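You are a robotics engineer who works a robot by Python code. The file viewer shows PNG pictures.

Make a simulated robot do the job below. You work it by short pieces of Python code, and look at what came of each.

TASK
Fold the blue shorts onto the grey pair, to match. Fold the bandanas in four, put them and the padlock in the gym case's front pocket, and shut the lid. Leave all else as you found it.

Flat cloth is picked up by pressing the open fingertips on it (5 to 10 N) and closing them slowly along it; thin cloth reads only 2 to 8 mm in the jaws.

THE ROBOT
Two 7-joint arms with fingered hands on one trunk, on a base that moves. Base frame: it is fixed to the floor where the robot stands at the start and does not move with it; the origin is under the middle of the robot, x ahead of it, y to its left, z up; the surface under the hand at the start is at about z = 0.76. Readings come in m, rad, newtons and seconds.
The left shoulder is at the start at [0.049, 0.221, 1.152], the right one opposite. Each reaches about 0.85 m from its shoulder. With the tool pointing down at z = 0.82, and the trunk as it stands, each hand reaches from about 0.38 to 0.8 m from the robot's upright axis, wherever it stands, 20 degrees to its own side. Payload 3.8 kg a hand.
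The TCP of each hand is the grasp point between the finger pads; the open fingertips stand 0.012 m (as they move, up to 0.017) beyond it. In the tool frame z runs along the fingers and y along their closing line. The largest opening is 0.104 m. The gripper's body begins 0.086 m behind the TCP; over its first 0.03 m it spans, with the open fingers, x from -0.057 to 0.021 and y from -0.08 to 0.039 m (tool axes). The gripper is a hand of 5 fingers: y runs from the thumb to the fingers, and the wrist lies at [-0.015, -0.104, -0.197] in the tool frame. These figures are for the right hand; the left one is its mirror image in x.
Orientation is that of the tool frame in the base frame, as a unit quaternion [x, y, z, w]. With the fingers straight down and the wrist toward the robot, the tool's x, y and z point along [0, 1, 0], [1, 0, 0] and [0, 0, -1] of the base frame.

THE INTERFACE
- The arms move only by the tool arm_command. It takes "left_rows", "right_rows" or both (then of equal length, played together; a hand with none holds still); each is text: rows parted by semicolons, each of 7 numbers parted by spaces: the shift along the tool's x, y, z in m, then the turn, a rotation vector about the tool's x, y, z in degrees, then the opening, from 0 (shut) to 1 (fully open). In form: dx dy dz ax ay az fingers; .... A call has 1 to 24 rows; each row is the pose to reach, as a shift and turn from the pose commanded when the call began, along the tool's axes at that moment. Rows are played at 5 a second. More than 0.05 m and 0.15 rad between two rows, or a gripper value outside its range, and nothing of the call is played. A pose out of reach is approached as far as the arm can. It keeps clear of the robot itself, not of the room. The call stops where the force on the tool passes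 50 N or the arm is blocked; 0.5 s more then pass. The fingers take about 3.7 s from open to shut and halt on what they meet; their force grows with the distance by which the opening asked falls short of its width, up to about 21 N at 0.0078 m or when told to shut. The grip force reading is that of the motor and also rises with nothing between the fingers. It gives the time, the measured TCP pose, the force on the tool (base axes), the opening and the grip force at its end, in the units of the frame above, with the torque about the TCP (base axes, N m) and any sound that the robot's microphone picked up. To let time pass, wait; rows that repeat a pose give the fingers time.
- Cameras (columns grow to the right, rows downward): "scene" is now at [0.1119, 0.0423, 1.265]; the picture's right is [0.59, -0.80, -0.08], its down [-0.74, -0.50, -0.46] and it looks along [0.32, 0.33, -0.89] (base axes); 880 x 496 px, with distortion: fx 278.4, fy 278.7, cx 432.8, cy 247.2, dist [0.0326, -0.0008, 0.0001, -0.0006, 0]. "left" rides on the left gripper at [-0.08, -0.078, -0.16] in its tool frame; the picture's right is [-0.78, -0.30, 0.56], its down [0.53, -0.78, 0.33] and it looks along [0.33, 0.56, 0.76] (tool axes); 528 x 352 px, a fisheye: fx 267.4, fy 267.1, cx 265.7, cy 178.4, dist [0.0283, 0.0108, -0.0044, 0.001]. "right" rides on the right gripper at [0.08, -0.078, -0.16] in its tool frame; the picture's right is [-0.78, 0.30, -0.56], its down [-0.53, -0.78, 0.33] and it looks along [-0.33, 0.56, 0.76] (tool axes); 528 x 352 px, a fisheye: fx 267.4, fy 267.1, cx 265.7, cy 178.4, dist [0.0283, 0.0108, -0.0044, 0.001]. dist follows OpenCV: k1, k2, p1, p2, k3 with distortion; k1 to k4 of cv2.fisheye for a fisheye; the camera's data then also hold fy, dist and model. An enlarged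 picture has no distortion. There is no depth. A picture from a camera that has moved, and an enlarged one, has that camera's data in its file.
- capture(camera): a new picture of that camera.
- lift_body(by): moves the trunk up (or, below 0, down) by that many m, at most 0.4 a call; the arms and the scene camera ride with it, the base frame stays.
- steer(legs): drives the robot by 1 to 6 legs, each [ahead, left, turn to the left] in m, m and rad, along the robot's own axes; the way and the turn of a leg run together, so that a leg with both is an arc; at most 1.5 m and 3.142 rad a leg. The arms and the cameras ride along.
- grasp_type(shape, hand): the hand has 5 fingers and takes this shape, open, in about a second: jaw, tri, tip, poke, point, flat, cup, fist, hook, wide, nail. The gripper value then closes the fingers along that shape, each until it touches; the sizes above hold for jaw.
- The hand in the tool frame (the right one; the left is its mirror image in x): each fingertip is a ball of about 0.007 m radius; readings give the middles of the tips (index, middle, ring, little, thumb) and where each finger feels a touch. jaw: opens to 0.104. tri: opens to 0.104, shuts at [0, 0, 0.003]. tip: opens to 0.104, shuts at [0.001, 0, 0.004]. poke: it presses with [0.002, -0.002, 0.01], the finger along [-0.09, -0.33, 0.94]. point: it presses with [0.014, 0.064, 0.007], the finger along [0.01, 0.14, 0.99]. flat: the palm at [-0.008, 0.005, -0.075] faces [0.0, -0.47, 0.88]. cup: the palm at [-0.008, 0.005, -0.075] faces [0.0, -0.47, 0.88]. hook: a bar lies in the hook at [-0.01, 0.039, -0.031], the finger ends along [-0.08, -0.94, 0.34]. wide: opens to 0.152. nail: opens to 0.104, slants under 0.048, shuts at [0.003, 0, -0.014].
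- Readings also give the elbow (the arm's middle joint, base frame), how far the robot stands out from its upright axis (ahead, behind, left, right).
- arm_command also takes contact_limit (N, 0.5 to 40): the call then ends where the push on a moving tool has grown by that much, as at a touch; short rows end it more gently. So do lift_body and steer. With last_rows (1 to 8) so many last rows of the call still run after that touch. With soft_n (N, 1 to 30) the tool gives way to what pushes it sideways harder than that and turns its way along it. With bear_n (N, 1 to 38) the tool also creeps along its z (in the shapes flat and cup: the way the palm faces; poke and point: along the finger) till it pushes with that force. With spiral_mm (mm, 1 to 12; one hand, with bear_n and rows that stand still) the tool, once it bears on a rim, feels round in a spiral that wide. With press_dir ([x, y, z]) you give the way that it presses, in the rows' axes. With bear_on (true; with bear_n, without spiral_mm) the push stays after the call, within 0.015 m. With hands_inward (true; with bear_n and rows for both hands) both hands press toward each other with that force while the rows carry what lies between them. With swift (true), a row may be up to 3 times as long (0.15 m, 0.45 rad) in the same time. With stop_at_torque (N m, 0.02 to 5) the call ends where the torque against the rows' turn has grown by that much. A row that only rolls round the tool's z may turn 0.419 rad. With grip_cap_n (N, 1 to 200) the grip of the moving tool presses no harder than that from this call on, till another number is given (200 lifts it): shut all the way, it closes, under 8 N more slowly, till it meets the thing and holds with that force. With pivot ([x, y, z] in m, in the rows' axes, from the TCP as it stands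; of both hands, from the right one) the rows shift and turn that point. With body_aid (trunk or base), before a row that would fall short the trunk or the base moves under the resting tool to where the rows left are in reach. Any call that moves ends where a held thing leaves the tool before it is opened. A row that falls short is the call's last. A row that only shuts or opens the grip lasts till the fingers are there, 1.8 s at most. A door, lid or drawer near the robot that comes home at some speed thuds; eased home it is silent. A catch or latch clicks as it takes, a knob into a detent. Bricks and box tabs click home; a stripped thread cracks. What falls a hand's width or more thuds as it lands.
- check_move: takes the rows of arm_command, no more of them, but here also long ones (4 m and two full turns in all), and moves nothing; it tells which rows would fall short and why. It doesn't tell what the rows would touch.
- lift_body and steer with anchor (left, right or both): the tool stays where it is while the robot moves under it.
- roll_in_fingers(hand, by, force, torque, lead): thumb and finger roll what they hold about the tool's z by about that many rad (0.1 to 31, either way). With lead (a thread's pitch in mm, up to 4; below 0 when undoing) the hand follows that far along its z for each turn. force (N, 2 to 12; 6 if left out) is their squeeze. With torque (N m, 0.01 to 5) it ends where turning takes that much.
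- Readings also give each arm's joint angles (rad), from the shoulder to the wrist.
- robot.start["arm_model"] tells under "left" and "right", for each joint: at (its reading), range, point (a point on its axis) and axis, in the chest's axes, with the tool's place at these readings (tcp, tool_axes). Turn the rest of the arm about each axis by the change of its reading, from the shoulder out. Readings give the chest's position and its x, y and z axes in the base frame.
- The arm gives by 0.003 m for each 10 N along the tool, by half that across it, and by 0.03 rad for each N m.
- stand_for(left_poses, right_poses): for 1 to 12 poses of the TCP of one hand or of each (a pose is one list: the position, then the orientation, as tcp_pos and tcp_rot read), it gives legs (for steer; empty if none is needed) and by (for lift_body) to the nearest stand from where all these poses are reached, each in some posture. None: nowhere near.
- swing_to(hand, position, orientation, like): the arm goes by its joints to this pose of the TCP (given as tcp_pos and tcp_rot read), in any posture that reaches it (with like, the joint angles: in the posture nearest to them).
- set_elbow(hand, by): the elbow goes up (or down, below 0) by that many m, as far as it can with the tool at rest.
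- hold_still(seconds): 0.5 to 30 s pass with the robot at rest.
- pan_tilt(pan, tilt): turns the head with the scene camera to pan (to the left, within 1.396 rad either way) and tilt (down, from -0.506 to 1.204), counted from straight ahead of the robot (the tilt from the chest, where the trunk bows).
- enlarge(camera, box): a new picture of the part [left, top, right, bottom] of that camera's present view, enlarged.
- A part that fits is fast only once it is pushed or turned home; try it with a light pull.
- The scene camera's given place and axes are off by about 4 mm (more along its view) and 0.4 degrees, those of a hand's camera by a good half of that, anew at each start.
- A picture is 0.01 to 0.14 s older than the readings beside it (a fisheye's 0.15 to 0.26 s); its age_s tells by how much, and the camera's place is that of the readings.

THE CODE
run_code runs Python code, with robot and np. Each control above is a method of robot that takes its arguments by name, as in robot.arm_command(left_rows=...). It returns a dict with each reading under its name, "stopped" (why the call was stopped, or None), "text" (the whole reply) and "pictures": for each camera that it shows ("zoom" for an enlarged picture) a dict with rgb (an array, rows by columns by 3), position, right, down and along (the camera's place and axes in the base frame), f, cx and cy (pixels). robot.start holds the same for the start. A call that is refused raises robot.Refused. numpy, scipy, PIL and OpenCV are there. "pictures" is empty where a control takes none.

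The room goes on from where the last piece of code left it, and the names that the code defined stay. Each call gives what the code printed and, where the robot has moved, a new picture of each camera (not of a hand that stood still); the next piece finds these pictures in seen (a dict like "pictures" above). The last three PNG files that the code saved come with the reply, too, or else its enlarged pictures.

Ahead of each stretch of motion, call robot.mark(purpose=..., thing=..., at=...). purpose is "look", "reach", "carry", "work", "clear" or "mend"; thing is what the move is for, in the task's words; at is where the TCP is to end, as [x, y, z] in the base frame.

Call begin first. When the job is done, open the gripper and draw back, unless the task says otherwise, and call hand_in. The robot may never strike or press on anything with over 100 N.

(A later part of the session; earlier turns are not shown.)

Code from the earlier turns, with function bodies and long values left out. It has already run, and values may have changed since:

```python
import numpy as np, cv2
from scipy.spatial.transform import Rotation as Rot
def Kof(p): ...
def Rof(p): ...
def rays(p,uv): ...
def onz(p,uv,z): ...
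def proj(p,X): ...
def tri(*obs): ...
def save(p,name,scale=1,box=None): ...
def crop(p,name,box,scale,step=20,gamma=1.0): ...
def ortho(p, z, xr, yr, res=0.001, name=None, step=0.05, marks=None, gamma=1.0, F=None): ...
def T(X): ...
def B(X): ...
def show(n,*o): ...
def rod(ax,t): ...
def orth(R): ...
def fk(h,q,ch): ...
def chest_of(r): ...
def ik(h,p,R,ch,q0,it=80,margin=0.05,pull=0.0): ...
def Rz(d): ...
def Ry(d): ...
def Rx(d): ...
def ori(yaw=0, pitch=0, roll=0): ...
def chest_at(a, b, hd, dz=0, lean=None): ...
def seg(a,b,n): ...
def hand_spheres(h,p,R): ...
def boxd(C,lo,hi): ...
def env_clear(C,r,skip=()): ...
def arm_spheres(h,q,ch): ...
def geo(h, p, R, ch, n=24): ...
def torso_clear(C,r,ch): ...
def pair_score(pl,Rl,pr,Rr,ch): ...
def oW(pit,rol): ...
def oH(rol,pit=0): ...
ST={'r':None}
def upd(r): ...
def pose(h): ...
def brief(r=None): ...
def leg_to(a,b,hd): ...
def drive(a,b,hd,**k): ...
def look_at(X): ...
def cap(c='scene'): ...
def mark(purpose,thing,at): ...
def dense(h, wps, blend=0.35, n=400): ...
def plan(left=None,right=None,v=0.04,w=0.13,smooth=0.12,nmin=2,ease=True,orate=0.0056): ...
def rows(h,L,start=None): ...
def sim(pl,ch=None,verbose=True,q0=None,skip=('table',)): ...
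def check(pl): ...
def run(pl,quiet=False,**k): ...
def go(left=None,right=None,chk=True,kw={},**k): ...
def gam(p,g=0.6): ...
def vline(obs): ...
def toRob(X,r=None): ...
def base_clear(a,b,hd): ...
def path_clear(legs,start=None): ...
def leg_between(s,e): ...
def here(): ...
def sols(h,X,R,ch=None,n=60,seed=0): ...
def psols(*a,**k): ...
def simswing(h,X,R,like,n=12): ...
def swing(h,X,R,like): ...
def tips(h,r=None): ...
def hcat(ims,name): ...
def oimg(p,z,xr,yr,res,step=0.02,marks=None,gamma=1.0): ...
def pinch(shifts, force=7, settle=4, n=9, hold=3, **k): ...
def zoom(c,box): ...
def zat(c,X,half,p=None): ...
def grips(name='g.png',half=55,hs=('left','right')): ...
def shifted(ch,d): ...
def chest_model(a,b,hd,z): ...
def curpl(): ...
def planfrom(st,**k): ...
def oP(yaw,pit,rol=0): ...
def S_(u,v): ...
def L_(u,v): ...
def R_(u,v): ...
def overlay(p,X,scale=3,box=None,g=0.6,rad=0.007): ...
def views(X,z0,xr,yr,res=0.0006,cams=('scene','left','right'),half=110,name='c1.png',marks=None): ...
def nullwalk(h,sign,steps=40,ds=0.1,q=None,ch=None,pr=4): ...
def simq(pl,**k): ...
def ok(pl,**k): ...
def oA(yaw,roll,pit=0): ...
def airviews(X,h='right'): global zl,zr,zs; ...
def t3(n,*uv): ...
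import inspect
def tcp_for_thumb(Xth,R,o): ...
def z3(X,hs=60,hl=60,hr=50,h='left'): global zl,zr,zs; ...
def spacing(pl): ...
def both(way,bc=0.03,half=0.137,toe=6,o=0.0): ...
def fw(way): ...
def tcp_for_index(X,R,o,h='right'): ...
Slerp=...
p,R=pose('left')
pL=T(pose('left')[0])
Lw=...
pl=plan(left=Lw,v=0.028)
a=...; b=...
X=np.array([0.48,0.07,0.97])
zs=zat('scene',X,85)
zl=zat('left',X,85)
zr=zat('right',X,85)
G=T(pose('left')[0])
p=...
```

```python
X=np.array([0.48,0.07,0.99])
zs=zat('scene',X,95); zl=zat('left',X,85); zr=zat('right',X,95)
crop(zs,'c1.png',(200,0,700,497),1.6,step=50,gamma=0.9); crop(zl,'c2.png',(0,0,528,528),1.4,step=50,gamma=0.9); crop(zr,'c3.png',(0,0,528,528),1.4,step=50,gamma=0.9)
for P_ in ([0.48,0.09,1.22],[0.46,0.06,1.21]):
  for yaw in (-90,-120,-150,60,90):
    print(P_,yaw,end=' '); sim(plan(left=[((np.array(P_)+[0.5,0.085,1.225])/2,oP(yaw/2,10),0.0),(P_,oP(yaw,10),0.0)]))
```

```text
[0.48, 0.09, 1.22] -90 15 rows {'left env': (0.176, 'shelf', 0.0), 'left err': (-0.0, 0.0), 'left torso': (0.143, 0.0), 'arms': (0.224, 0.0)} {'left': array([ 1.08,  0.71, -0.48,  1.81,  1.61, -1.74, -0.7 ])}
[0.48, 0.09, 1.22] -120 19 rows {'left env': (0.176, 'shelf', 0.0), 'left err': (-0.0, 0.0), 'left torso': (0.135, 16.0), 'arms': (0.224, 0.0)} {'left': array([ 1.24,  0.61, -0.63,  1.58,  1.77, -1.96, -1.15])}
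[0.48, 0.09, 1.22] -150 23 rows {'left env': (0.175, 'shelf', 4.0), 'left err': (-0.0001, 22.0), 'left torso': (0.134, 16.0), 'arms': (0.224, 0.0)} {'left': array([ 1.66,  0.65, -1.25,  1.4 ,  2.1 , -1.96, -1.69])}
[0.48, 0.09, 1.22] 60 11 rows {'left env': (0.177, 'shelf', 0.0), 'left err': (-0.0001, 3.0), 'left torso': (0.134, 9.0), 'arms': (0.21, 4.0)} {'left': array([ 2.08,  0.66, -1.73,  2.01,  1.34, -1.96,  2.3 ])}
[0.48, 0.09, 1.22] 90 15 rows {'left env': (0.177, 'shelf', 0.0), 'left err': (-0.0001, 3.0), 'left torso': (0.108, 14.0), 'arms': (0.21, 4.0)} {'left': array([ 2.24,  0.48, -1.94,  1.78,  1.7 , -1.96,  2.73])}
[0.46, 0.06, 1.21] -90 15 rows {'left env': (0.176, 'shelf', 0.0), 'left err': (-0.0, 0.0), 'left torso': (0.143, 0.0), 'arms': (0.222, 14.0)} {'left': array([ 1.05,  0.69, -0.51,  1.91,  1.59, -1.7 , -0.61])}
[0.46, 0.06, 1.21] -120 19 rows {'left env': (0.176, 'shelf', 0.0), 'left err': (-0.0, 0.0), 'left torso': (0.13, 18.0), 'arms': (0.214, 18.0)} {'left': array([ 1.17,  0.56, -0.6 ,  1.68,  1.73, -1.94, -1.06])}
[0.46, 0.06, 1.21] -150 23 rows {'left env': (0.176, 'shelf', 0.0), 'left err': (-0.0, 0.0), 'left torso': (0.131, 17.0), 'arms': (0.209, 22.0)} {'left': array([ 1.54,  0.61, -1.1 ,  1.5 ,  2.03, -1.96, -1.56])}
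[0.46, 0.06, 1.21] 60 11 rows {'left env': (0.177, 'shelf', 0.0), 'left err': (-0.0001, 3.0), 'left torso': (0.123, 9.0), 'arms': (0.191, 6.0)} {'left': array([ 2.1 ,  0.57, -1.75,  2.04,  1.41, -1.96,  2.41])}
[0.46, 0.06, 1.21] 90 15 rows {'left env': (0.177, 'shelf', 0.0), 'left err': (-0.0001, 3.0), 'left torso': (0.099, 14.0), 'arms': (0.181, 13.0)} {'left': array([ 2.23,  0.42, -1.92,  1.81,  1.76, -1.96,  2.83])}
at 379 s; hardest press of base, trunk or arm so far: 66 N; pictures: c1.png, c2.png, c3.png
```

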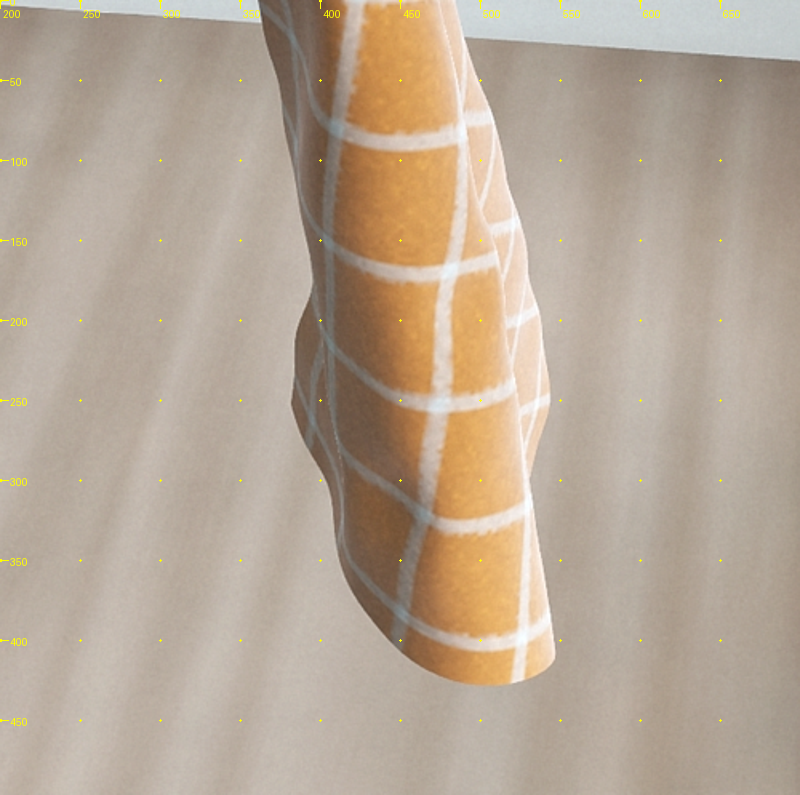

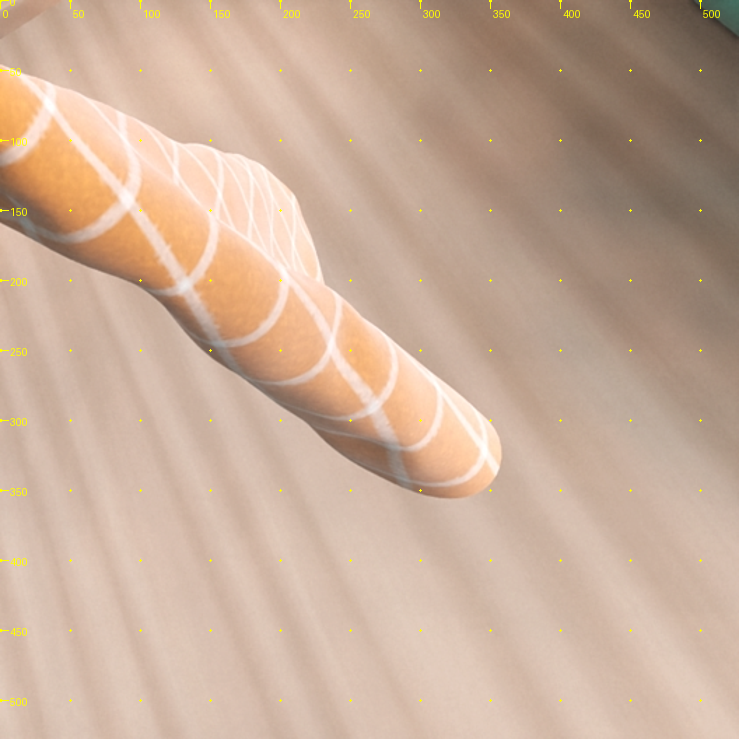

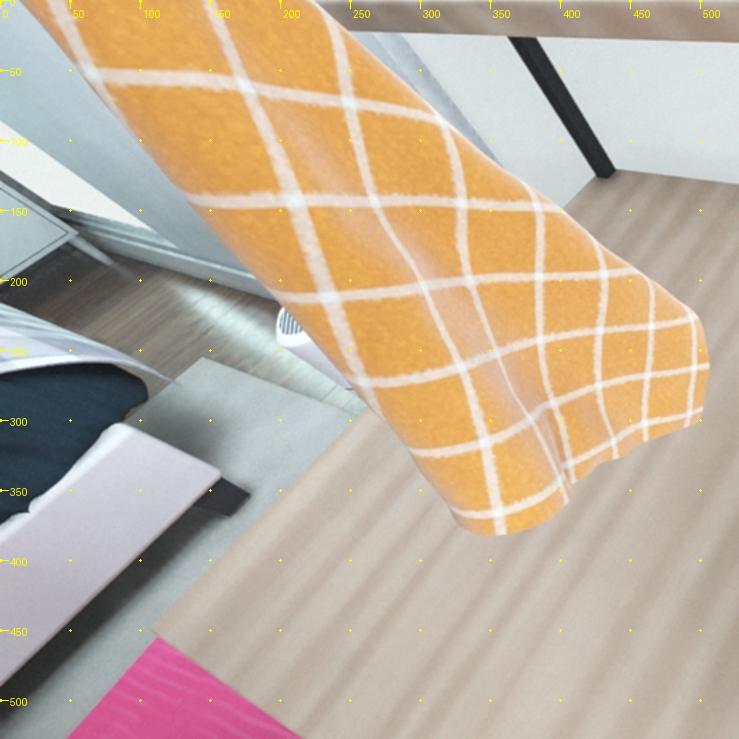

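```python
pl=plan(left=[([0.485,0.07,1.22],oP(78,10),0.0)],right=[([0.42,-0.11,1.0],oA(-22,56),0.032)],w=0.075)
if ok(pl):
    mark('reach','orange bandana',[0.42,-0.11,1.0]); run(pl)
```

```text
21 rows {'left env': (0.177, 'shelf', 0.0), 'left err': (-0.0002, 1.0), 'left torso': (0.109, 19.0), 'right env': (0.105, 'caseL', 19.0), 'right err': (-0.0001, 19.0), 'right torso': (0.082, 20.0), 'arms': (0.208, 6.0)} {'left': array([ 2.18,  0.48, -1.86,  1.82,  1.57, -1.96,  2.58]), 'right': array([ 0.41,  1.08, -1.12,  2.38, -0.22, -0.81,  2.4 ])}
check: every row is in reach
t 383.3 stopped: None
  left T [0.4851 0.0701 1.22  ] z [ 0.17  0.   -0.99] y [0.21 0.98 0.04] F [0.3 0.8 0.1] open 0.0025 grip 21.0 elbow [0.28 0.27 1.43] q [ 2.17  0.48 -1.86  1.82  1.56 -1.96  2.58]
  right T [ 0.4197 -0.1101  1.    ] z [ 0.31  0.77 -0.56] y [ 0.93 -0.37  0.  ] F [ 0.3 -0.9 -1.2] open 0.0288 grip 0.1 elbow [ 0.12 -0.53  1.14] q [ 0.4   1.08 -1.1   2.38 -0.22 -0.8   2.39]
  robot T [ 0.034 -0.063] hd -0.4 chest z 1.2905 lean 1.5
  > left joints allow a turn about the tool's z of: [5.236, -0.873]
  > right joints allow a turn about the tool's z of: [1.92, -0.698]
  > hardest press of base, trunk or arm so far: 66 N
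  > stops so far: 2
at 383 s; hardest press of base, trunk or arm so far: 66 N; pictures: scene, right, left
```

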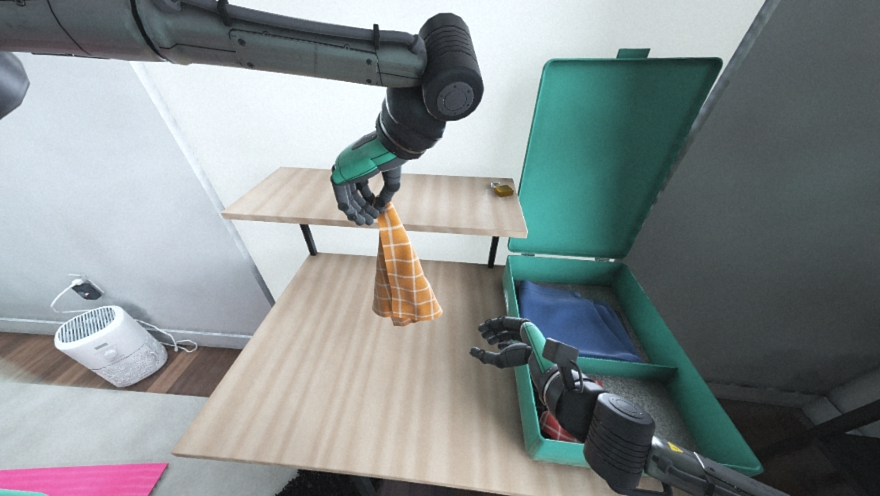

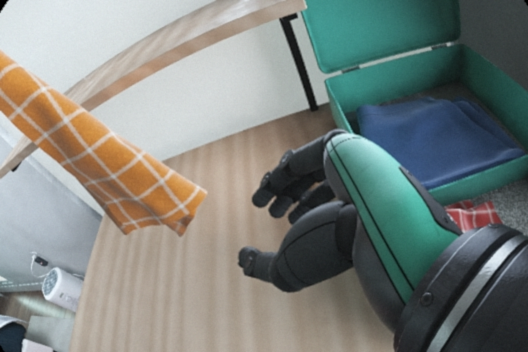

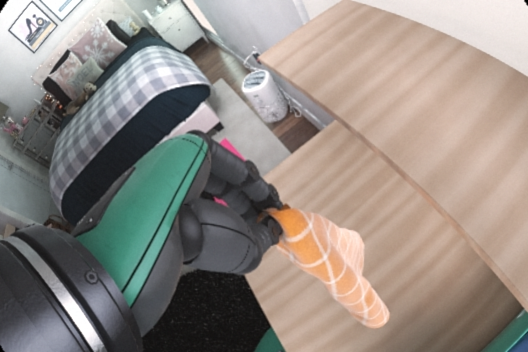

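```python
X=np.array([0.47,0.06,0.97])
zs=zat('scene',X,85); zl=zat('left',X,85); zr=zat('right',X,95)
crop(zs,'c1.png',(150,0,750,497),1.7,step=50,gamma=0.9); crop(zl,'c2.png',(0,0,528,528),1.3,step=50,gamma=0.9); crop(zr,'c3.png',(0,0,528,528),1.6,step=50,gamma=0.9)
```

```text
at 384 s; hardest press of base, trunk or arm so far: 66 N; pictures: c1.png, c2.png, c3.png
```

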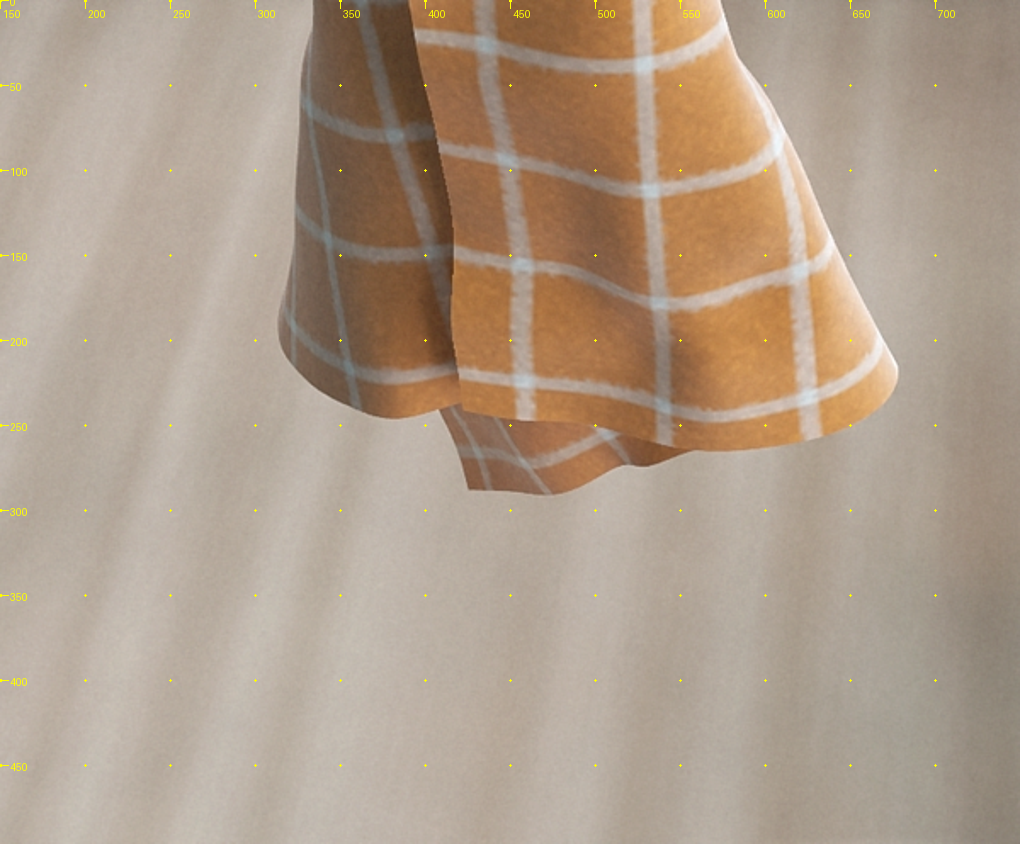

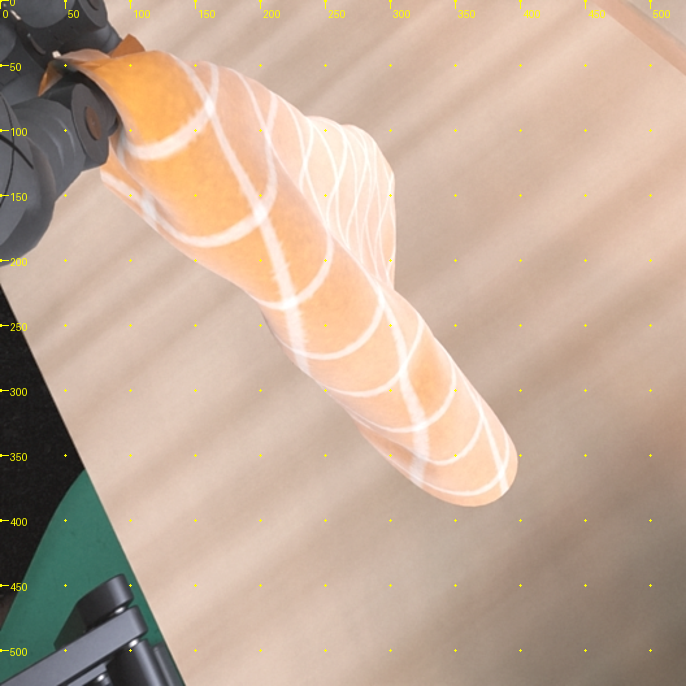

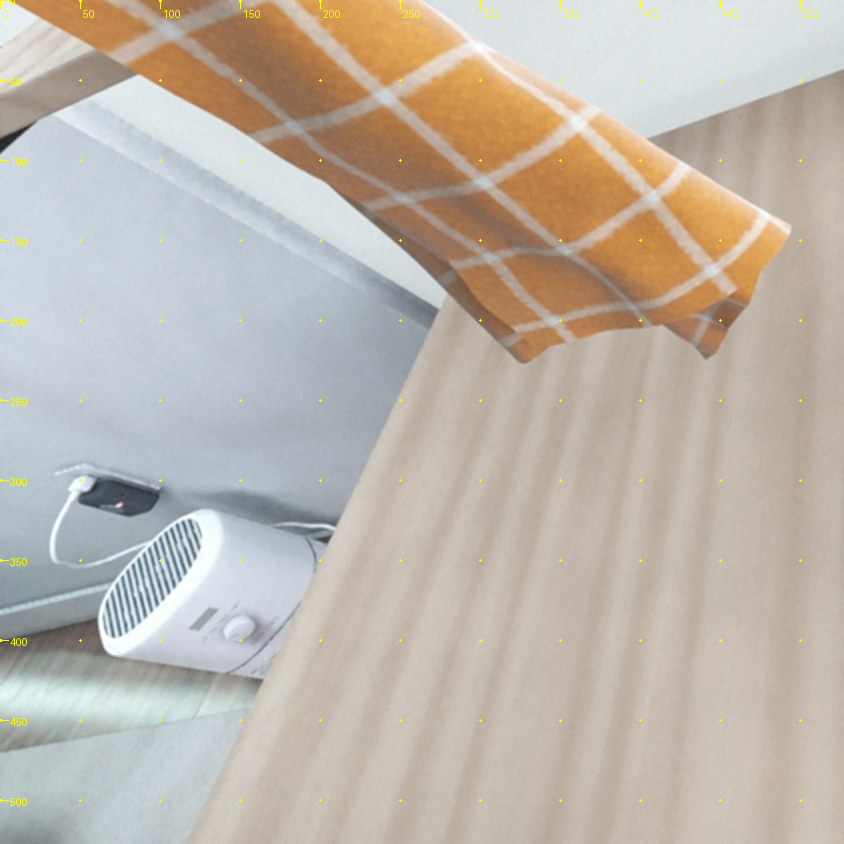

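```python
import time; time.sleep(3)
X=np.array([0.47,0.06,0.99])
zs=zat('scene',X,75); zr=zat('right',X,80)
crop(zs,'c1.png',(150,0,780,497),1.7,step=50,gamma=0.9); crop(zr,'c3.png',(0,0,528,528),1.8,step=50,gamma=0.8)
```

```text
at 384 s; hardest press of base, trunk or arm so far: 66 N; pictures: c1.png, c3.png
```

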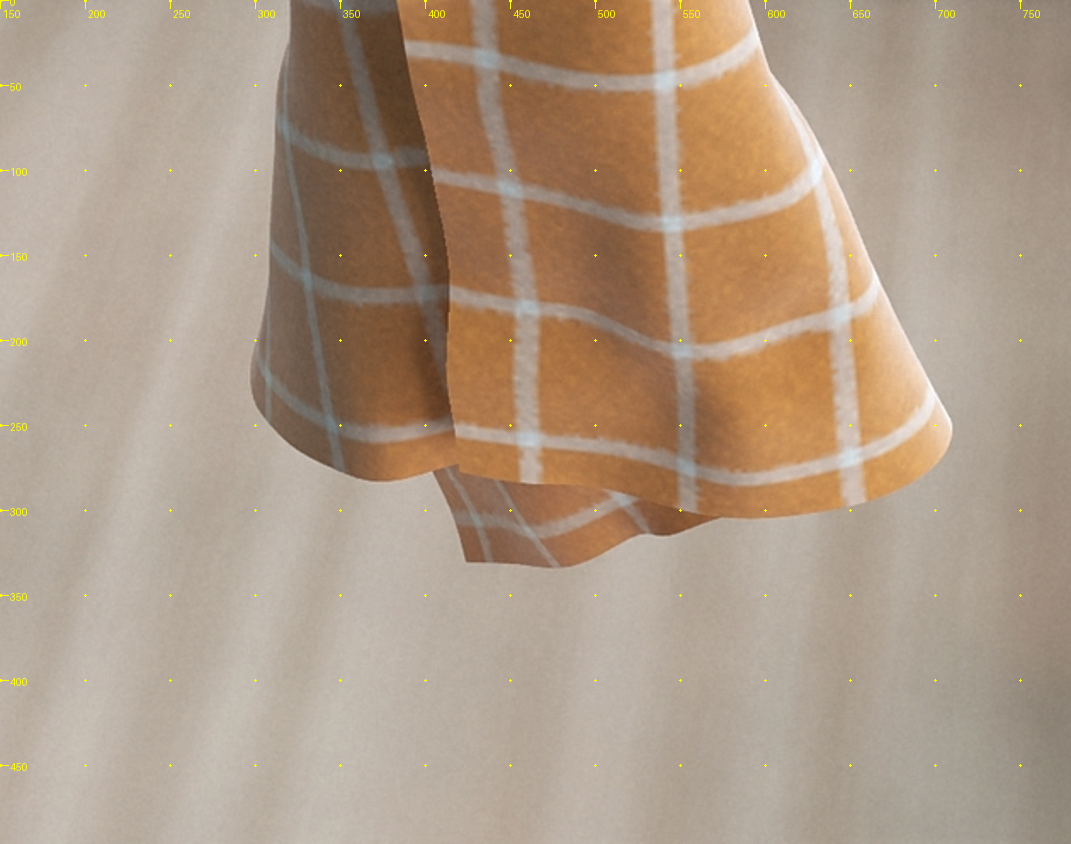

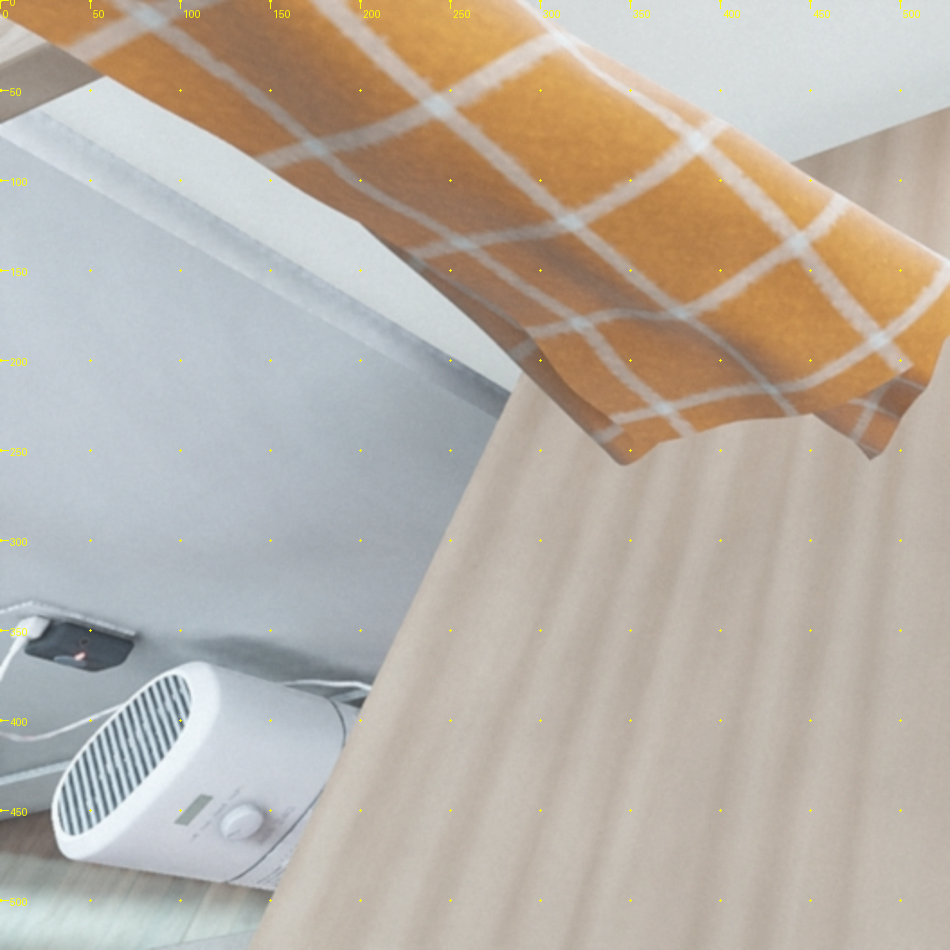

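```python
F={}
for n,a_,b_ in [('B',(420,278),(357,246)),('e1',(417,252),(339,232)),('x11',(461,258),(368,227)),('x12',(458,182),(321,180)),('x13',(450,110),(258,135)),('x14',(436,34),(175,82)),
  ('x21',(552,275),(427,215)),('x22',(550,207),(377,174)),('x31',(650,268),(488,189)),('x32',(642,187),(443,134)),('e2',(414,172),(292,186)),('e3',(403,102),(228,142)),
  ('A',(424,330),(484,255)),('Ax',(431,307),(487,225)),('Dlobe',(372,282),(347,258)),('Dline',(375,257),(333,243)),('Dline2',(365,175),(285,197))]:
    F[n]=t3(n,a_,None,b_)
```

```text
B [0.4789 0.0706 0.9646] [0.0008, 0.0008]
e1 [0.4799 0.0706 0.9777] [0.0008, 0.0008]
x11 [0.4809 0.0556 0.9748] [0.0006, 0.0006]
x12 [0.4859 0.0548 1.0093] [0.0009, 0.0009]
x13 [0.4856 0.0547 1.0443] [0.0005, 0.0005]
x14 [0.4839 0.0558 1.0798] [0.0003, 0.0003]
x21 [0.4813 0.0239 0.9702] [0.0013, 0.0013]
x22 [0.4805 0.0228 1.0072] [0.0011, 0.0011]
x31 [ 0.4881 -0.0096  0.9696] [0.0012, 0.0012]
x32 [ 0.4953 -0.0068  1.005 ] [0.0022, 0.0022]
e2 [0.4862 0.0699 1.0114] [0.0003, 0.0003]
e3 [0.4861 0.0702 1.0456] [0.0004, 0.0004]
A [0.5535 0.098  0.8272] [0.0011, 0.0011]
Ax [0.5714 0.0965 0.8305] [0.0077, 0.0077]
Dlobe [0.4841 0.0906 0.9519] [0.0002, 0.0002]
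Dline [0.4853 0.0882 0.9653] [0.0005, 0.0005]
Dline2 [0.4932 0.0897 0.9997] [0.0005, 0.0005]
at 384 s; hardest press of base, trunk or arm so far: 66 N; pictures: none, as the robot has not moved
```

```python
def turn_plan(P_,yaw_end,pit,RR,XR,n=4):
    y0=78; p0=np.array([0.485,0.07,1.22]); pr=T(pose('right')[0]); sl=Slerp([0,1],Rot.from_matrix([pose('right')[1],RR]))
    L=[(p0+(np.array(P_)-p0)*(i+1)/n,oP(y0+(yaw_end-y0)*(i+1)/n,10+(pit-10)*(i+1)/n),0.0) for i in range(n)]
    R_=[(pr+(np.array(XR)-pr)*(i+1)/n,sl((i+1)/n).as_matrix(),0.035) for i in range(n)]
    return L,R_
for P_,ye,pit in [([0.46,0.10,1.25],-165,10),([0.46,0.10,1.25],-165,25),([0.44,0.10,1.23],-175,15),([0.46,0.10,1.25],-150,15)]:
    hd=27+40+(ye+165); RR=oA(hd-90,96)@Rz(-45); XB=np.array(P_)+[0.003,-0.005,-0.255]
    XR=XB+np.array([0.03,0.0,0.0])-0.07*T(RR[:,2])
    L,R_=turn_plan(P_,ye,pit,RR,XR); print(P_,ye,pit,'z',T(RR[:,2]).round(2),'y',T(RR[:,1]).round(2))
    sim(plan(left=L,right=R_)); sim(plan(left=L+[L[-1]],right=R_+[(XB+[0.04,0.005,0.02],RR,0.035)]))
```

```text
[0.46, 0.1, 1.25] -165 10 z [0.39 0.92 0.1 ] y [ 0.62 -0.34  0.7 ]
35 rows {'left env': (0.195, 'shelf', 6.0), 'left err': (-0.0001, 33.0), 'left torso': (0.109, 0.0), 'right env': (-0.002, 'caseL', 32.0), 'right err': (-0.1889, 32.0), 'right torso': (0.058, 17.0), 'arms': (0.212, 0.0)} {'left': array([ 2.01,  0.65, -1.67,  1.41,  2.34, -1.96, -1.98]), 'right': array([ 0.63,  0.72, -1.58,  1.72, -1.52, -1.06,  2.95])}
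37 rows {'left env': (0.195, 'shelf', 6.0), 'left err': (-0.0002, 33.0), 'left torso': (0.109, 0.0), 'right env': (-0.003, 'caseL', 33.0), 'right err': (-0.2124, 35.0), 'right torso': (0.058, 17.0), 'arms': (0.212, 0.0)} {'left': array([ 2.01,  0.65, -1.67,  1.41,  2.34, -1.96, -1.98]), 'right': array([ 0.68,  0.55, -1.55,  1.56, -1.45, -0.98,  2.95])}
[0.46, 0.1, 1.25] -165 25 z [0.39 0.92 0.1 ] y [ 0.62 -0.34  0.7 ]
35 rows {'left env': (0.196, 'shelf', 0.0), 'left err': (-0.0, 0.0), 'left torso': (0.109, 0.0), 'right env': (0.007, 'caseL', 32.0), 'right err': (-0.1857, 32.0), 'right torso': (0.058, 17.0), 'arms': (0.212, 1.0)} {'left': array([ 2.13,  0.78, -1.72,  1.66,  2.22, -1.75, -1.97]), 'right': array([ 0.33,  0.61, -1.21,  1.73, -1.72, -0.85,  2.95])}
37 rows {'left env': (0.196, 'shelf', 0.0), 'left err': (-0.0, 0.0), 'left torso': (0.109, 0.0), 'right env': (0.003, 'caseL', 33.0), 'right err': (-0.2168, 36.0), 'right torso': (0.058, 17.0), 'arms': (0.212, 1.0)} {'left': array([ 2.13,  0.78, -1.72,  1.66,  2.22, -1.75, -1.97]), 'right': array([ 0.43,  0.52, -1.21,  1.57, -1.67, -0.79,  2.95])}
[0.44, 0.1, 1.23] -175 15 z [0.54 0.83 0.1 ] y [ 0.55 -0.45  0.7 ]
37 rows {'left env': (0.195, 'shelf', 5.0), 'left err': (-0.0, 0.0), 'left torso': (0.109, 0.0), 'right env': (0.028, 'caseL', 31.0), 'right err': (-0.1217, 31.0), 'right torso': (0.04, 19.0), 'arms': (0.212, 1.0)} {'left': array([ 2.03,  0.71, -1.68,  1.61,  2.25, -1.91, -2.07]), 'right': array([ 0.66,  0.46, -1.74,  1.6 , -1.56, -1.33,  2.95])}
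39 rows {'left env': (0.195, 'shelf', 5.0), 'left err': (-0.0, 0.0), 'left torso': (0.109, 0.0), 'right env': (0.031, 'caseL', 36.0), 'right err': (-0.1624, 38.0), 'right torso': (0.04, 19.0), 'arms': (0.212, 1.0)} {'left': array([ 2.03,  0.71, -1.68,  1.61,  2.25, -1.91, -2.07]), 'right': array([ 0.74,  0.4 , -1.71,  1.43, -1.46, -1.25,  2.95])}
[0.46, 0.1, 1.25] -150 15 z [0.14 0.98 0.1 ] y [ 0.69 -0.17  0.7 ]
33 rows {'left env': (0.196, 'shelf', 0.0), 'left err': (-0.0, 0.0), 'left torso': (0.109, 0.0), 'right env': (-0.008, 'caseL', 26.0), 'right err': (-0.0002, 1.0), 'right torso': (-0.031, 31.0), 'arms': (0.212, 0.0)} {'left': array([ 2.03,  0.77, -1.66,  1.54,  2.32, -1.77, -1.78]), 'right': array([ 0.09, -0.21, -0.12,  1.18, -0.91,  1.08,  1.75])}
35 rows {'left env': (0.196, 'shelf', 0.0), 'left err': (-0.0, 0.0), 'left torso': (0.109, 0.0), 'right env': (-0.008, 'caseL', 26.0), 'right err': (-0.0002, 1.0), 'right torso': (-0.058, 33.0), 'arms': (0.212, 0.0)} {'left': array([ 2.03,  0.77, -1.66,  1.54,  2.32, -1.77, -1.78]), 'right': array([ 0.19, -0.34, -0.16,  1.07, -0.94,  0.99,  1.67])}
at 384 s; hardest press of base, trunk or arm so far: 66 N; pictures: none, as the robot has not moved
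```

```python
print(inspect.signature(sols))
ch=chest_of(ST['r'])
for P_,ye in [([0.47,0.04,1.27],-170),([0.47,-0.04,1.28],-180),([0.47,-0.08,1.29],-185)]:
    hd=27+40+(ye+165); RR=oA(hd-90,96)@Rz(-45); XB=np.array(P_)+[0.003,-0.005,-0.255]
    L,_=turn_plan(P_,ye,20,RR,XB); print(P_,ye,'heading',hd); sim(plan(left=L))
    psols('right',XB+[0.04,0.0,0.02],RR,ch)
```

```text
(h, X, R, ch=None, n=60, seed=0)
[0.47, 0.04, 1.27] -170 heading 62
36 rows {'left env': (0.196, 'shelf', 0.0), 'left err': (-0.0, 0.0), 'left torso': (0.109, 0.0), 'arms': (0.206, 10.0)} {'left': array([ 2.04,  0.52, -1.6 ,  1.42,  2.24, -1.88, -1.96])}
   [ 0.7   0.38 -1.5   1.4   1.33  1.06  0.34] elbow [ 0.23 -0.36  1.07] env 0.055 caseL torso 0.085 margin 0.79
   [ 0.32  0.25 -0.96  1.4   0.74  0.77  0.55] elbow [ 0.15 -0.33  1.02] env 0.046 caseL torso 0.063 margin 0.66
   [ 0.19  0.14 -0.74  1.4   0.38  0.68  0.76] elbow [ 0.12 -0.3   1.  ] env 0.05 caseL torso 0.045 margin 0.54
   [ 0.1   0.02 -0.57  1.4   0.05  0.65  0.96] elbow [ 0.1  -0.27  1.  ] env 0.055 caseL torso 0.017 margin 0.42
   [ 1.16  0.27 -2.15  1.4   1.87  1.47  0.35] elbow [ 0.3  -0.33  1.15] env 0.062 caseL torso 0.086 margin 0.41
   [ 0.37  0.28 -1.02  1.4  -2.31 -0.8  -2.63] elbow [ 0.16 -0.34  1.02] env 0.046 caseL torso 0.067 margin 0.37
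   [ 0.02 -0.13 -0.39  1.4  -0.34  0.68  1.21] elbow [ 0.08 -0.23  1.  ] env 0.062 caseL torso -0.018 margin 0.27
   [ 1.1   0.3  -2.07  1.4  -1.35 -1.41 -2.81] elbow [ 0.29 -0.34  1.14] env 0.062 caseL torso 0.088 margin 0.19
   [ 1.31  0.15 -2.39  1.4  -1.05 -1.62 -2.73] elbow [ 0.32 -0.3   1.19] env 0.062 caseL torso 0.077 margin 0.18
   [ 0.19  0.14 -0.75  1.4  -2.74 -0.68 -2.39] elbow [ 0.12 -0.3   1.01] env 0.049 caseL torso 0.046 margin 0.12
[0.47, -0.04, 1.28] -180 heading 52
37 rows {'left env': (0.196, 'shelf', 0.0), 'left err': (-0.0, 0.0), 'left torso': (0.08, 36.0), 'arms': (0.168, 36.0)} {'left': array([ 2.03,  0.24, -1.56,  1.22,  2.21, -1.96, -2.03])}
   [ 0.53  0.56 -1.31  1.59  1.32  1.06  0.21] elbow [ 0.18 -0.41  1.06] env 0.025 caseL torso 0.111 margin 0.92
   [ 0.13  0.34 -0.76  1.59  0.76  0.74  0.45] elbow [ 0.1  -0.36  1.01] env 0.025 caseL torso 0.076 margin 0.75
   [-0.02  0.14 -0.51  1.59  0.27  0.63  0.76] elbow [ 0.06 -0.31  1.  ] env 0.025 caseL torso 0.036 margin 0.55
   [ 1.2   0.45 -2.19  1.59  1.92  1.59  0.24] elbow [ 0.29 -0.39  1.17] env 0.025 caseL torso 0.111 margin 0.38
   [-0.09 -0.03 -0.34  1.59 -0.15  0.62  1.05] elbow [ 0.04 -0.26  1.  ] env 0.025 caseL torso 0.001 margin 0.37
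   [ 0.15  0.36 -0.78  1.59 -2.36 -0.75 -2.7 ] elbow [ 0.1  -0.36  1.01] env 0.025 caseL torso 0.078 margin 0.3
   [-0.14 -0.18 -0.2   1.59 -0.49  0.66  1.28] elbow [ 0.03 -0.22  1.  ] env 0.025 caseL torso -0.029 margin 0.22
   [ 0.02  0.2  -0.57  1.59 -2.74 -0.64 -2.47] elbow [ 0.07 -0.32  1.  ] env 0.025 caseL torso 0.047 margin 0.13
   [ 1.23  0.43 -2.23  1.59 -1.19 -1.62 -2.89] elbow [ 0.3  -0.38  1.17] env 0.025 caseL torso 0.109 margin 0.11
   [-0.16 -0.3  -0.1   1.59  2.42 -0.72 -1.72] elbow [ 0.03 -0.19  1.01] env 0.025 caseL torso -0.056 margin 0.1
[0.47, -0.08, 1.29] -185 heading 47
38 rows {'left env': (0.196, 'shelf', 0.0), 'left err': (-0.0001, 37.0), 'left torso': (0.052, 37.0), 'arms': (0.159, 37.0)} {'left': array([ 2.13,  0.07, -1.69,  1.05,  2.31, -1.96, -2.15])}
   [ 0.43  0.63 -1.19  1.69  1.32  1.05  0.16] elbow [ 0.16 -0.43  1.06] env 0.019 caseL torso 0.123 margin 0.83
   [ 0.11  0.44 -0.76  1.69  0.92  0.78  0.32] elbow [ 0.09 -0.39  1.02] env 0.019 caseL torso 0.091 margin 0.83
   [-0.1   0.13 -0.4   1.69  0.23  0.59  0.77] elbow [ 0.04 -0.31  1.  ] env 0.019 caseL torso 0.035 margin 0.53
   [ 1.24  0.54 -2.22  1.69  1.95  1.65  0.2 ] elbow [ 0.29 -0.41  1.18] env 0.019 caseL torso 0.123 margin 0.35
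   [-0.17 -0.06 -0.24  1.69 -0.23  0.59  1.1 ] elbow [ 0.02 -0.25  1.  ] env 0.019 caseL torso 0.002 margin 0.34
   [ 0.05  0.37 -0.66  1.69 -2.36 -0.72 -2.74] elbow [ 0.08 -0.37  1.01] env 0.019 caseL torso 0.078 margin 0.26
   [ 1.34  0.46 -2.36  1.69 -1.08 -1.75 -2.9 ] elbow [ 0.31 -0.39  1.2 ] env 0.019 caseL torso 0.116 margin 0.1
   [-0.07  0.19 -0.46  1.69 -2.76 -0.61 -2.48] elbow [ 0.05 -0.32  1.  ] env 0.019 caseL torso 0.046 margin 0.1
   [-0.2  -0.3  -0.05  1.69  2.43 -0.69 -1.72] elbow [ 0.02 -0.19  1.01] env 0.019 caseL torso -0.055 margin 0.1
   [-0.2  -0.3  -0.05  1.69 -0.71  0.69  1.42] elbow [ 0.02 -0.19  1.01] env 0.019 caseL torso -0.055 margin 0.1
at 384 s; hardest press of base, trunk or arm so far: 66 N; pictures: none, as the robot has not moved
```

```python
P_=np.array([0.47,0.04,1.265]); ye=-170; hd=62
RR=oA(hd-90,96)@Rz(-45); XB=P_+[0.003,-0.005,-0.255]
XR=XB+np.array([0.03,-0.01,0.0])-0.08*T(RR[:,2]); print(XR)
L,_=turn_plan(P_,ye,12,RR,XR,n=3)
for k,(m1,R1,m2,R2) in enumerate([
 ([0.45,-0.10,1.0],oA(-25,70),[0.47,-0.08,1.0],oA(-28,85)@Rz(-15)),
 ([0.47,-0.12,1.0],oA(-10,70),[0.48,-0.09,1.0],oA(-15,88)@Rz(-10)),
 ([0.47,-0.12,1.0],oA(-10,72)@Rz(8),[0.48,-0.09,1.0],oA(-20,92)),
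 ([0.46,-0.12,1.0],oA(-20,75)@Rz(10),[0.48,-0.09,1.0],oA(-25,96)),
 ]):
    R_=[(m1,R1,0.035),(m2,R2,0.035),(XR,RR,0.035)]
    print(k); sim(plan(left=L,right=R_))
    sim(plan(left=L+[L[-1]],right=R_+[(XB+[0.04,0.0,0.02],RR,0.035)]))
```

```text
[ 0.4656 -0.0452  1.0016]
0
36 rows {'left env': (0.196, 'shelf', 0.0), 'left err': (-0.0001, 35.0), 'left torso': (0.109, 0.0), 'right env': (-0.024, 'caseL', 34.0), 'right err': (-0.0002, 2.0), 'right torso': (-0.058, 30.0), 'arms': (0.211, 0.0)} {'left': array([ 2.03,  0.46, -1.66,  1.29,  2.34, -1.96, -2.  ]), 'right': array([-0.21, -0.35,  0.05,  1.53, -0.96,  1.  ,  1.65])}
38 rows {'left env': (0.196, 'shelf', 0.0), 'left err': (-0.0, 0.0), 'left torso': (0.109, 0.0), 'right env': (-0.022, 'caseL', 32.0), 'right err': (-0.0002, 2.0), 'right torso': (-0.058, 30.0), 'arms': (0.211, 0.0)} {'left': array([ 2.03,  0.46, -1.66,  1.29,  2.34, -1.96, -2.  ]), 'right': array([-0.04, -0.35, -0.15,  1.38, -0.8 ,  0.8 ,  1.46])}
1
36 rows {'left env': (0.196, 'shelf', 0.0), 'left err': (-0.0001, 35.0), 'left torso': (0.109, 0.0), 'right env': (-0.025, 'caseL', 33.0), 'right err': (-0.0002, 34.0), 'right torso': (-0.021, 35.0), 'arms': (0.212, 0.0)} {'left': array([ 2.03,  0.46, -1.66,  1.29,  2.34, -1.96, -2.  ]), 'right': array([-0.2 , -0.17, -0.12,  1.53, -0.7 ,  0.88,  1.52])}
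38 rows {'left env': (0.196, 'shelf', 0.0), 'left err': (-0.0, 0.0), 'left torso': (0.109, 0.0), 'right env': (-0.025, 'caseL', 32.0), 'right err': (-0.0001, 1.0), 'right torso': (-0.058, 36.0), 'arms': (0.212, 0.0)} {'left': array([ 2.03,  0.46, -1.66,  1.29,  2.34, -1.96, -2.  ]), 'right': array([-0.03, -0.32, -0.18,  1.38, -0.75,  0.78,  1.43])}
2
36 rows {'left env': (0.196, 'shelf', 0.0), 'left err': (-0.0001, 35.0), 'left torso': (0.109, 0.0), 'right env': (-0.024, 'caseL', 33.0), 'right err': (-0.0002, 2.0), 'right torso': (-0.031, 34.0), 'arms': (0.212, 1.0)} {'left': array([ 2.03,  0.46, -1.66,  1.29,  2.34, -1.96, -2.  ]), 'right': array([-0.21, -0.21, -0.08,  1.53, -0.76,  0.9 ,  1.55])}
38 rows {'left env': (0.196, 'shelf', 0.0), 'left err': (-0.0, 0.0), 'left torso': (0.109, 0.0), 'right env': (-0.023, 'caseL', 32.0), 'right err': (-0.0001, 1.0), 'right torso': (-0.058, 35.0), 'arms': (0.212, 1.0)} {'left': array([ 2.03,  0.46, -1.66,  1.29,  2.34, -1.96, -2.  ]), 'right': array([-0.04, -0.35, -0.15,  1.38, -0.8 ,  0.8 ,  1.46])}
3
36 rows {'left env': (0.196, 'shelf', 0.0), 'left err': (-0.0001, 35.0), 'left torso': (0.109, 0.0), 'right env': (-0.024, 'caseL', 33.0), 'right err': (-0.0002, 2.0), 'right torso': (-0.058, 31.0), 'arms': (0.212, 0.0)} {'left': array([ 2.03,  0.46, -1.66,  1.29,  2.34, -1.96, -2.  ]), 'right': array([-0.21, -0.35,  0.05,  1.53, -0.96,  1.  ,  1.65])}
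38 rows {'left env': (0.196, 'shelf', 0.0), 'left err': (-0.0, 0.0), 'left torso': (0.109, 0.0), 'right env': (-0.023, 'caseL', 32.0), 'right err': (-0.0002, 2.0), 'right torso': (-0.058, 31.0), 'arms': (0.212, 0.0)} {'left': array([ 2.03,  0.46, -1.66,  1.29,  2.34, -1.96, -2.  ]), 'right': array([-0.04, -0.35, -0.15,  1.38, -0.8 ,  0.8 ,  1.46])}
at 384 s; hardest press of base, trunk or arm so far: 66 N; pictures: none, as the robot has not moved
```

```python
P_=np.array([0.47,0.075,1.29]); ye=-162; hd=70
RR=oA(hd-90,96)@Rz(-45); XB=P_+[0.003,-0.005,-0.255]
XR=XB+np.array([0.03,-0.01,-0.005])-0.065*T(RR[:,2]); print(XR)
L,_=turn_plan(P_,ye,15,RR,XR,n=3)
back=[([0.49,0.0,1.07],oA(0,85)@Rz(-20),0.0),([0.47,-0.05,1.09],oA(12,60),0.0),([0.42,-0.09,1.07],oP(6,-5),0.0)]
for k,(m1,R1,m2,R2) in enumerate([
 ([0.47,-0.09,1.05],oA(8,62),[0.49,-0.04,1.05],oA(5,88)@Rz(-22)),
 ([0.47,-0.09,1.05],oA(15,60),[0.49,-0.04,1.05],oA(10,85)@Rz(-25)),
 ([0.47,-0.09,1.05],oA(8,70),[0.49,-0.04,1.05],oA(0,96)@Rz(-15)),
 ([0.47,-0.09,1.06],oA(10,55)@Rz(-12),[0.49,-0.04,1.06],oA(5,75)@Rz(-35)),
 ]):
    R_=[(m1,R1,0.035),(m2,R2,0.035),(XR,RR,0.035)]
    print(k); sim(plan(left=L,right=R_))
    sim(plan(right=R_+[(XB+[0.04,0.0,0.02],RR,0.035)])); sim(plan(right=R_+[(XB+[0.04,0.0,0.02],RR,0.035)]+back))
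```

```text
[ 0.4809 -0.0007  1.0232]
0
35 rows {'left env': (0.196, 'shelf', 0.0), 'left err': (-0.0, 0.0), 'left torso': (0.109, 0.0), 'right env': (0.008, 'caseL', 31.0), 'right err': (-0.0002, 10.0), 'right torso': (0.084, 0.0), 'arms': (0.199, 8.0)} {'left': array([ 2.03,  0.59, -1.57,  1.35,  2.3 , -1.96, -1.9 ]), 'right': array([ 0.43,  0.48, -1.17,  1.48,  0.85,  0.88,  0.66])}
18 rows {'right env': (0.011, 'caseL', 13.0), 'right err': (-0.0002, 5.0), 'right torso': (0.058, 17.0), 'arms': (0.155, 17.0)} {'right': array([ 0.42,  0.23, -1.01,  1.37,  0.69,  0.71,  0.69])}
37 rows {'right env': (0.009, 'caseL', 13.0), 'right err': (-0.0001, 0.0), 'right torso': (0.067, 16.0), 'arms': (0.06, 32.0)} {'right': array([ 1.62,  0.68, -1.64,  2.22,  1.  , -1.44,  1.48])}
1
35 rows {'left env': (0.196, 'shelf', 0.0), 'left err': (-0.0, 0.0), 'left torso': (0.109, 0.0), 'right env': (0.007, 'caseL', 31.0), 'right err': (-0.0002, 8.0), 'right torso': (0.084, 0.0), 'arms': (0.198, 8.0)} {'left': array([ 2.03,  0.59, -1.57,  1.35,  2.3 , -1.96, -1.9 ]), 'right': array([ 0.9 ,  0.51, -1.82,  1.48,  1.41,  1.22,  0.48])}
19 rows {'right env': (0.01, 'caseL', 14.0), 'right err': (-0.0001, 0.0), 'right torso': (0.084, 18.0), 'arms': (0.155, 18.0)} {'right': array([ 0.91,  0.33, -1.71,  1.37,  1.46,  1.09,  0.43])}
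38 rows {'right env': (0.009, 'caseL', 14.0), 'right err': (-0.1212, 33.0), 'right torso': (0.059, 37.0), 'arms': (0.057, 33.0)} {'right': array([ 2.56,  0.19, -2.47,  2.22,  1.38, -0.63,  1.85])}
2
35 rows {'left env': (0.196, 'shelf', 0.0), 'left err': (-0.0, 0.0), 'left torso': (0.109, 0.0), 'right env': (0.008, 'caseL', 31.0), 'right err': (-0.0001, 9.0), 'right torso': (0.075, 34.0), 'arms': (0.21, 1.0)} {'left': array([ 2.03,  0.59, -1.57,  1.35,  2.3 , -1.96, -1.9 ]), 'right': array([ 0.16,  0.31, -0.77,  1.48,  0.31,  0.73,  0.97])}
18 rows {'right env': (0.011, 'caseL', 12.0), 'right err': (-0.0002, 8.0), 'right torso': (0.036, 17.0), 'arms': (0.155, 17.0)} {'right': array([ 0.25,  0.08, -0.73,  1.37,  0.18,  0.62,  0.99])}
37 rows {'right env': (0.009, 'caseL', 13.0), 'right err': (-0.0002, 3.0), 'right torso': (0.045, 16.0), 'arms': (0.06, 32.0)} {'right': array([ 2.29,  0.45, -2.25,  2.22,  1.25, -0.94,  1.74])}
3
35 rows {'left env': (0.196, 'shelf', 0.0), 'left err': (-0.0, 0.0), 'left torso': (0.109, 0.0), 'right env': (0.008, 'caseL', 32.0), 'right err': (-0.0002, 9.0), 'right torso': (0.084, 0.0), 'arms': (0.196, 9.0)} {'left': array([ 2.03,  0.59, -1.57,  1.35,  2.3 , -1.96, -1.9 ]), 'right': array([ 0.58,  0.52, -1.38,  1.48,  1.06,  0.98,  0.57])}
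19 rows {'right env': (0.013, 'caseL', 14.0), 'right err': (-0.0002, 12.0), 'right torso': (0.071, 18.0), 'arms': (0.155, 18.0)} {'right': array([ 0.59,  0.3 , -1.26,  1.37,  1.01,  0.83,  0.54])}
37 rows {'right env': (0.015, 'caseL', 13.0), 'right err': (-0.0002, 11.0), 'right torso': (0.08, 16.0), 'arms': (0.06, 32.0)} {'right': array([ 1.29,  0.66, -1.34,  2.22,  0.85, -1.63,  1.34])}
at 384 s; hardest press of base, trunk or arm so far: 66 N; pictures: none, as the robot has not moved
```

```python
P_=np.array([0.47,0.08,1.305]); ye=-162; hd=70
RR=oA(hd-90,94)@Rz(-45); XB=P_+[0.003,-0.005,-0.255]
XR=XB+np.array([0.03,-0.01,0.0])-0.075*T(RR[:,2]); print(XR)
L,_=turn_plan(P_,ye,18,RR,XR,n=3)
R_=[([0.46,-0.10,1.065],oA(9,58)@Rz(-6),0.035),([0.48,-0.05,1.07],oA(5,80)@Rz(-29),0.035),(XR,RR,0.035)]
pl=plan(left=L,right=R_,w=0.125); sim(pl)
# the cloth sweeps a circle of about 0.11 m round the left TCP: least gap to the right TCP
print(min(np.linalg.norm((a[0]-b[0])[:2]) for a,b in zip(pl['left'],pl['right'])))
print([ (i,round(float(np.linalg.norm((a[0]-b[0])[:2])),3)) for i,(a,b) in enumerate(zip(pl['left'],pl['right'])) if i%4==0])
print(check(pl))
```

```text
[ 0.4774 -0.0053  1.0448]
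36 rows {'left env': (0.196, 'shelf', 0.0), 'left err': (-0.0, 0.0), 'left torso': (0.109, 0.0), 'right env': (0.024, 'caseL', 34.0), 'right err': (-0.0001, 8.0), 'right torso': (0.084, 0.0), 'arms': (0.199, 9.0)} {'left': array([ 2.07,  0.61, -1.57,  1.37,  2.29, -1.95, -1.9 ]), 'right': array([ 0.68,  0.61, -1.48,  1.61,  1.21,  0.96,  0.46])}
0.08562658082543358
[(0, 0.192), (4, 0.185), (8, 0.179), (12, 0.172), (16, 0.154), (20, 0.137), (24, 0.121), (28, 0.106), (32, 0.091)]
check: left hand would fall short: row 18, 19, 20, 21, 22, 23, 24 (row 18: joint 3, 7 at its end (1 is at the shoulder); short by 0.001 m and 1.99 rad; another posture of the arm reaches the last pose; with body_aid the robot looks for a place from which the rows are in reach)
False
at 384 s; hardest press of base, trunk or arm so far: 66 N; pictures: scene
```

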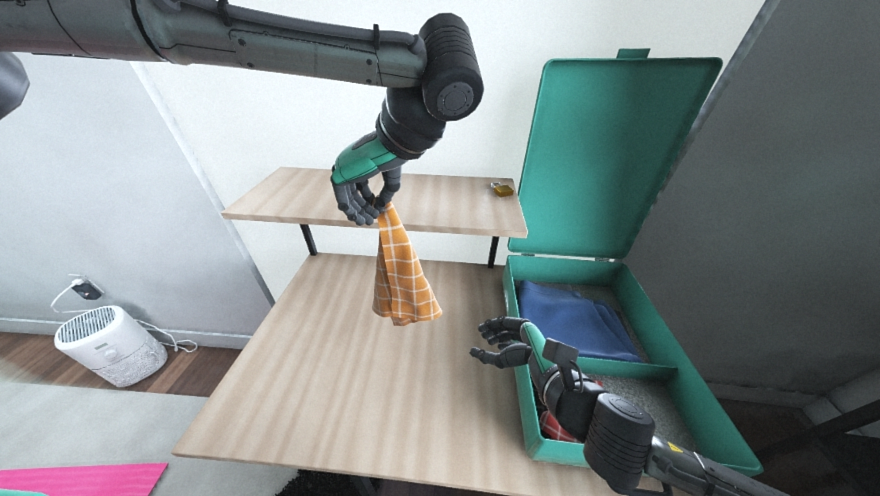

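```python
h1={h:pl[h][:18] for h in pl}; h2={h:pl[h][18:] for h in pl}
if check(h1):
    mark('reach','orange bandana',XR); run(h1,quiet=True)
    if check(h2):
        run(h2)
        time.sleep(3)
        X=XB+[0.01,0,0]; z3(X,70,85,90,h='right')
```

```text
check: every row is in reach
check: every row is in reach
t 391.9 stopped: None
  left T [0.4694 0.0803 1.3047] z [ 0.31  0.01 -0.95] y [-0.9  -0.31 -0.3 ] F [0.3 1.2 0. ] open 0.0018 grip 20.9 elbow [0.28 0.3  1.41] q [ 2.11  0.6  -1.62  1.37  2.32 -1.94 -1.91]
  right T [ 0.4765 -0.005   1.0447] z [0.34 0.94 0.07] y [ 0.64 -0.29  0.71] F [-0.2 -1.3 -1.8] open 0.0322 grip 0.1 elbow [ 0.2  -0.42  1.08] q [ 0.65  0.6  -1.44  1.61  1.18  0.95  0.47]
  robot T [ 0.034 -0.063] hd -0.4 chest z 1.2909 lean 1.5
  > left joints allow a turn about the tool's z of: [1.047, -5.061]
  > right joints allow a turn about the tool's z of: [1.396, -4.014]
  > hardest press of base, trunk or arm so far: 66 N
  > stops so far: 2
[[ 0.4901 -0.0075  1.067 ]
 [ 0.5009 -0.0105  1.0549]
 [ 0.4609  0.0046  1.0278]]
[[722.0, 213.0], [736.0, 216.0], [671.0, 375.0]] [ 0.131 -0.05   1.435]
[[95.0, 280.0], [102.0, 294.0], [124.0, 227.0]] [0.467 0.179 1.473]
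[[461.0, 96.0], [498.0, 123.0], [425.0, 245.0]] [ 0.317 -0.117  1.036]
at 392 s; hardest press of base, trunk or arm so far: 66 N; pictures: scene, right, left, c1.png, c2.png, c3.png
```

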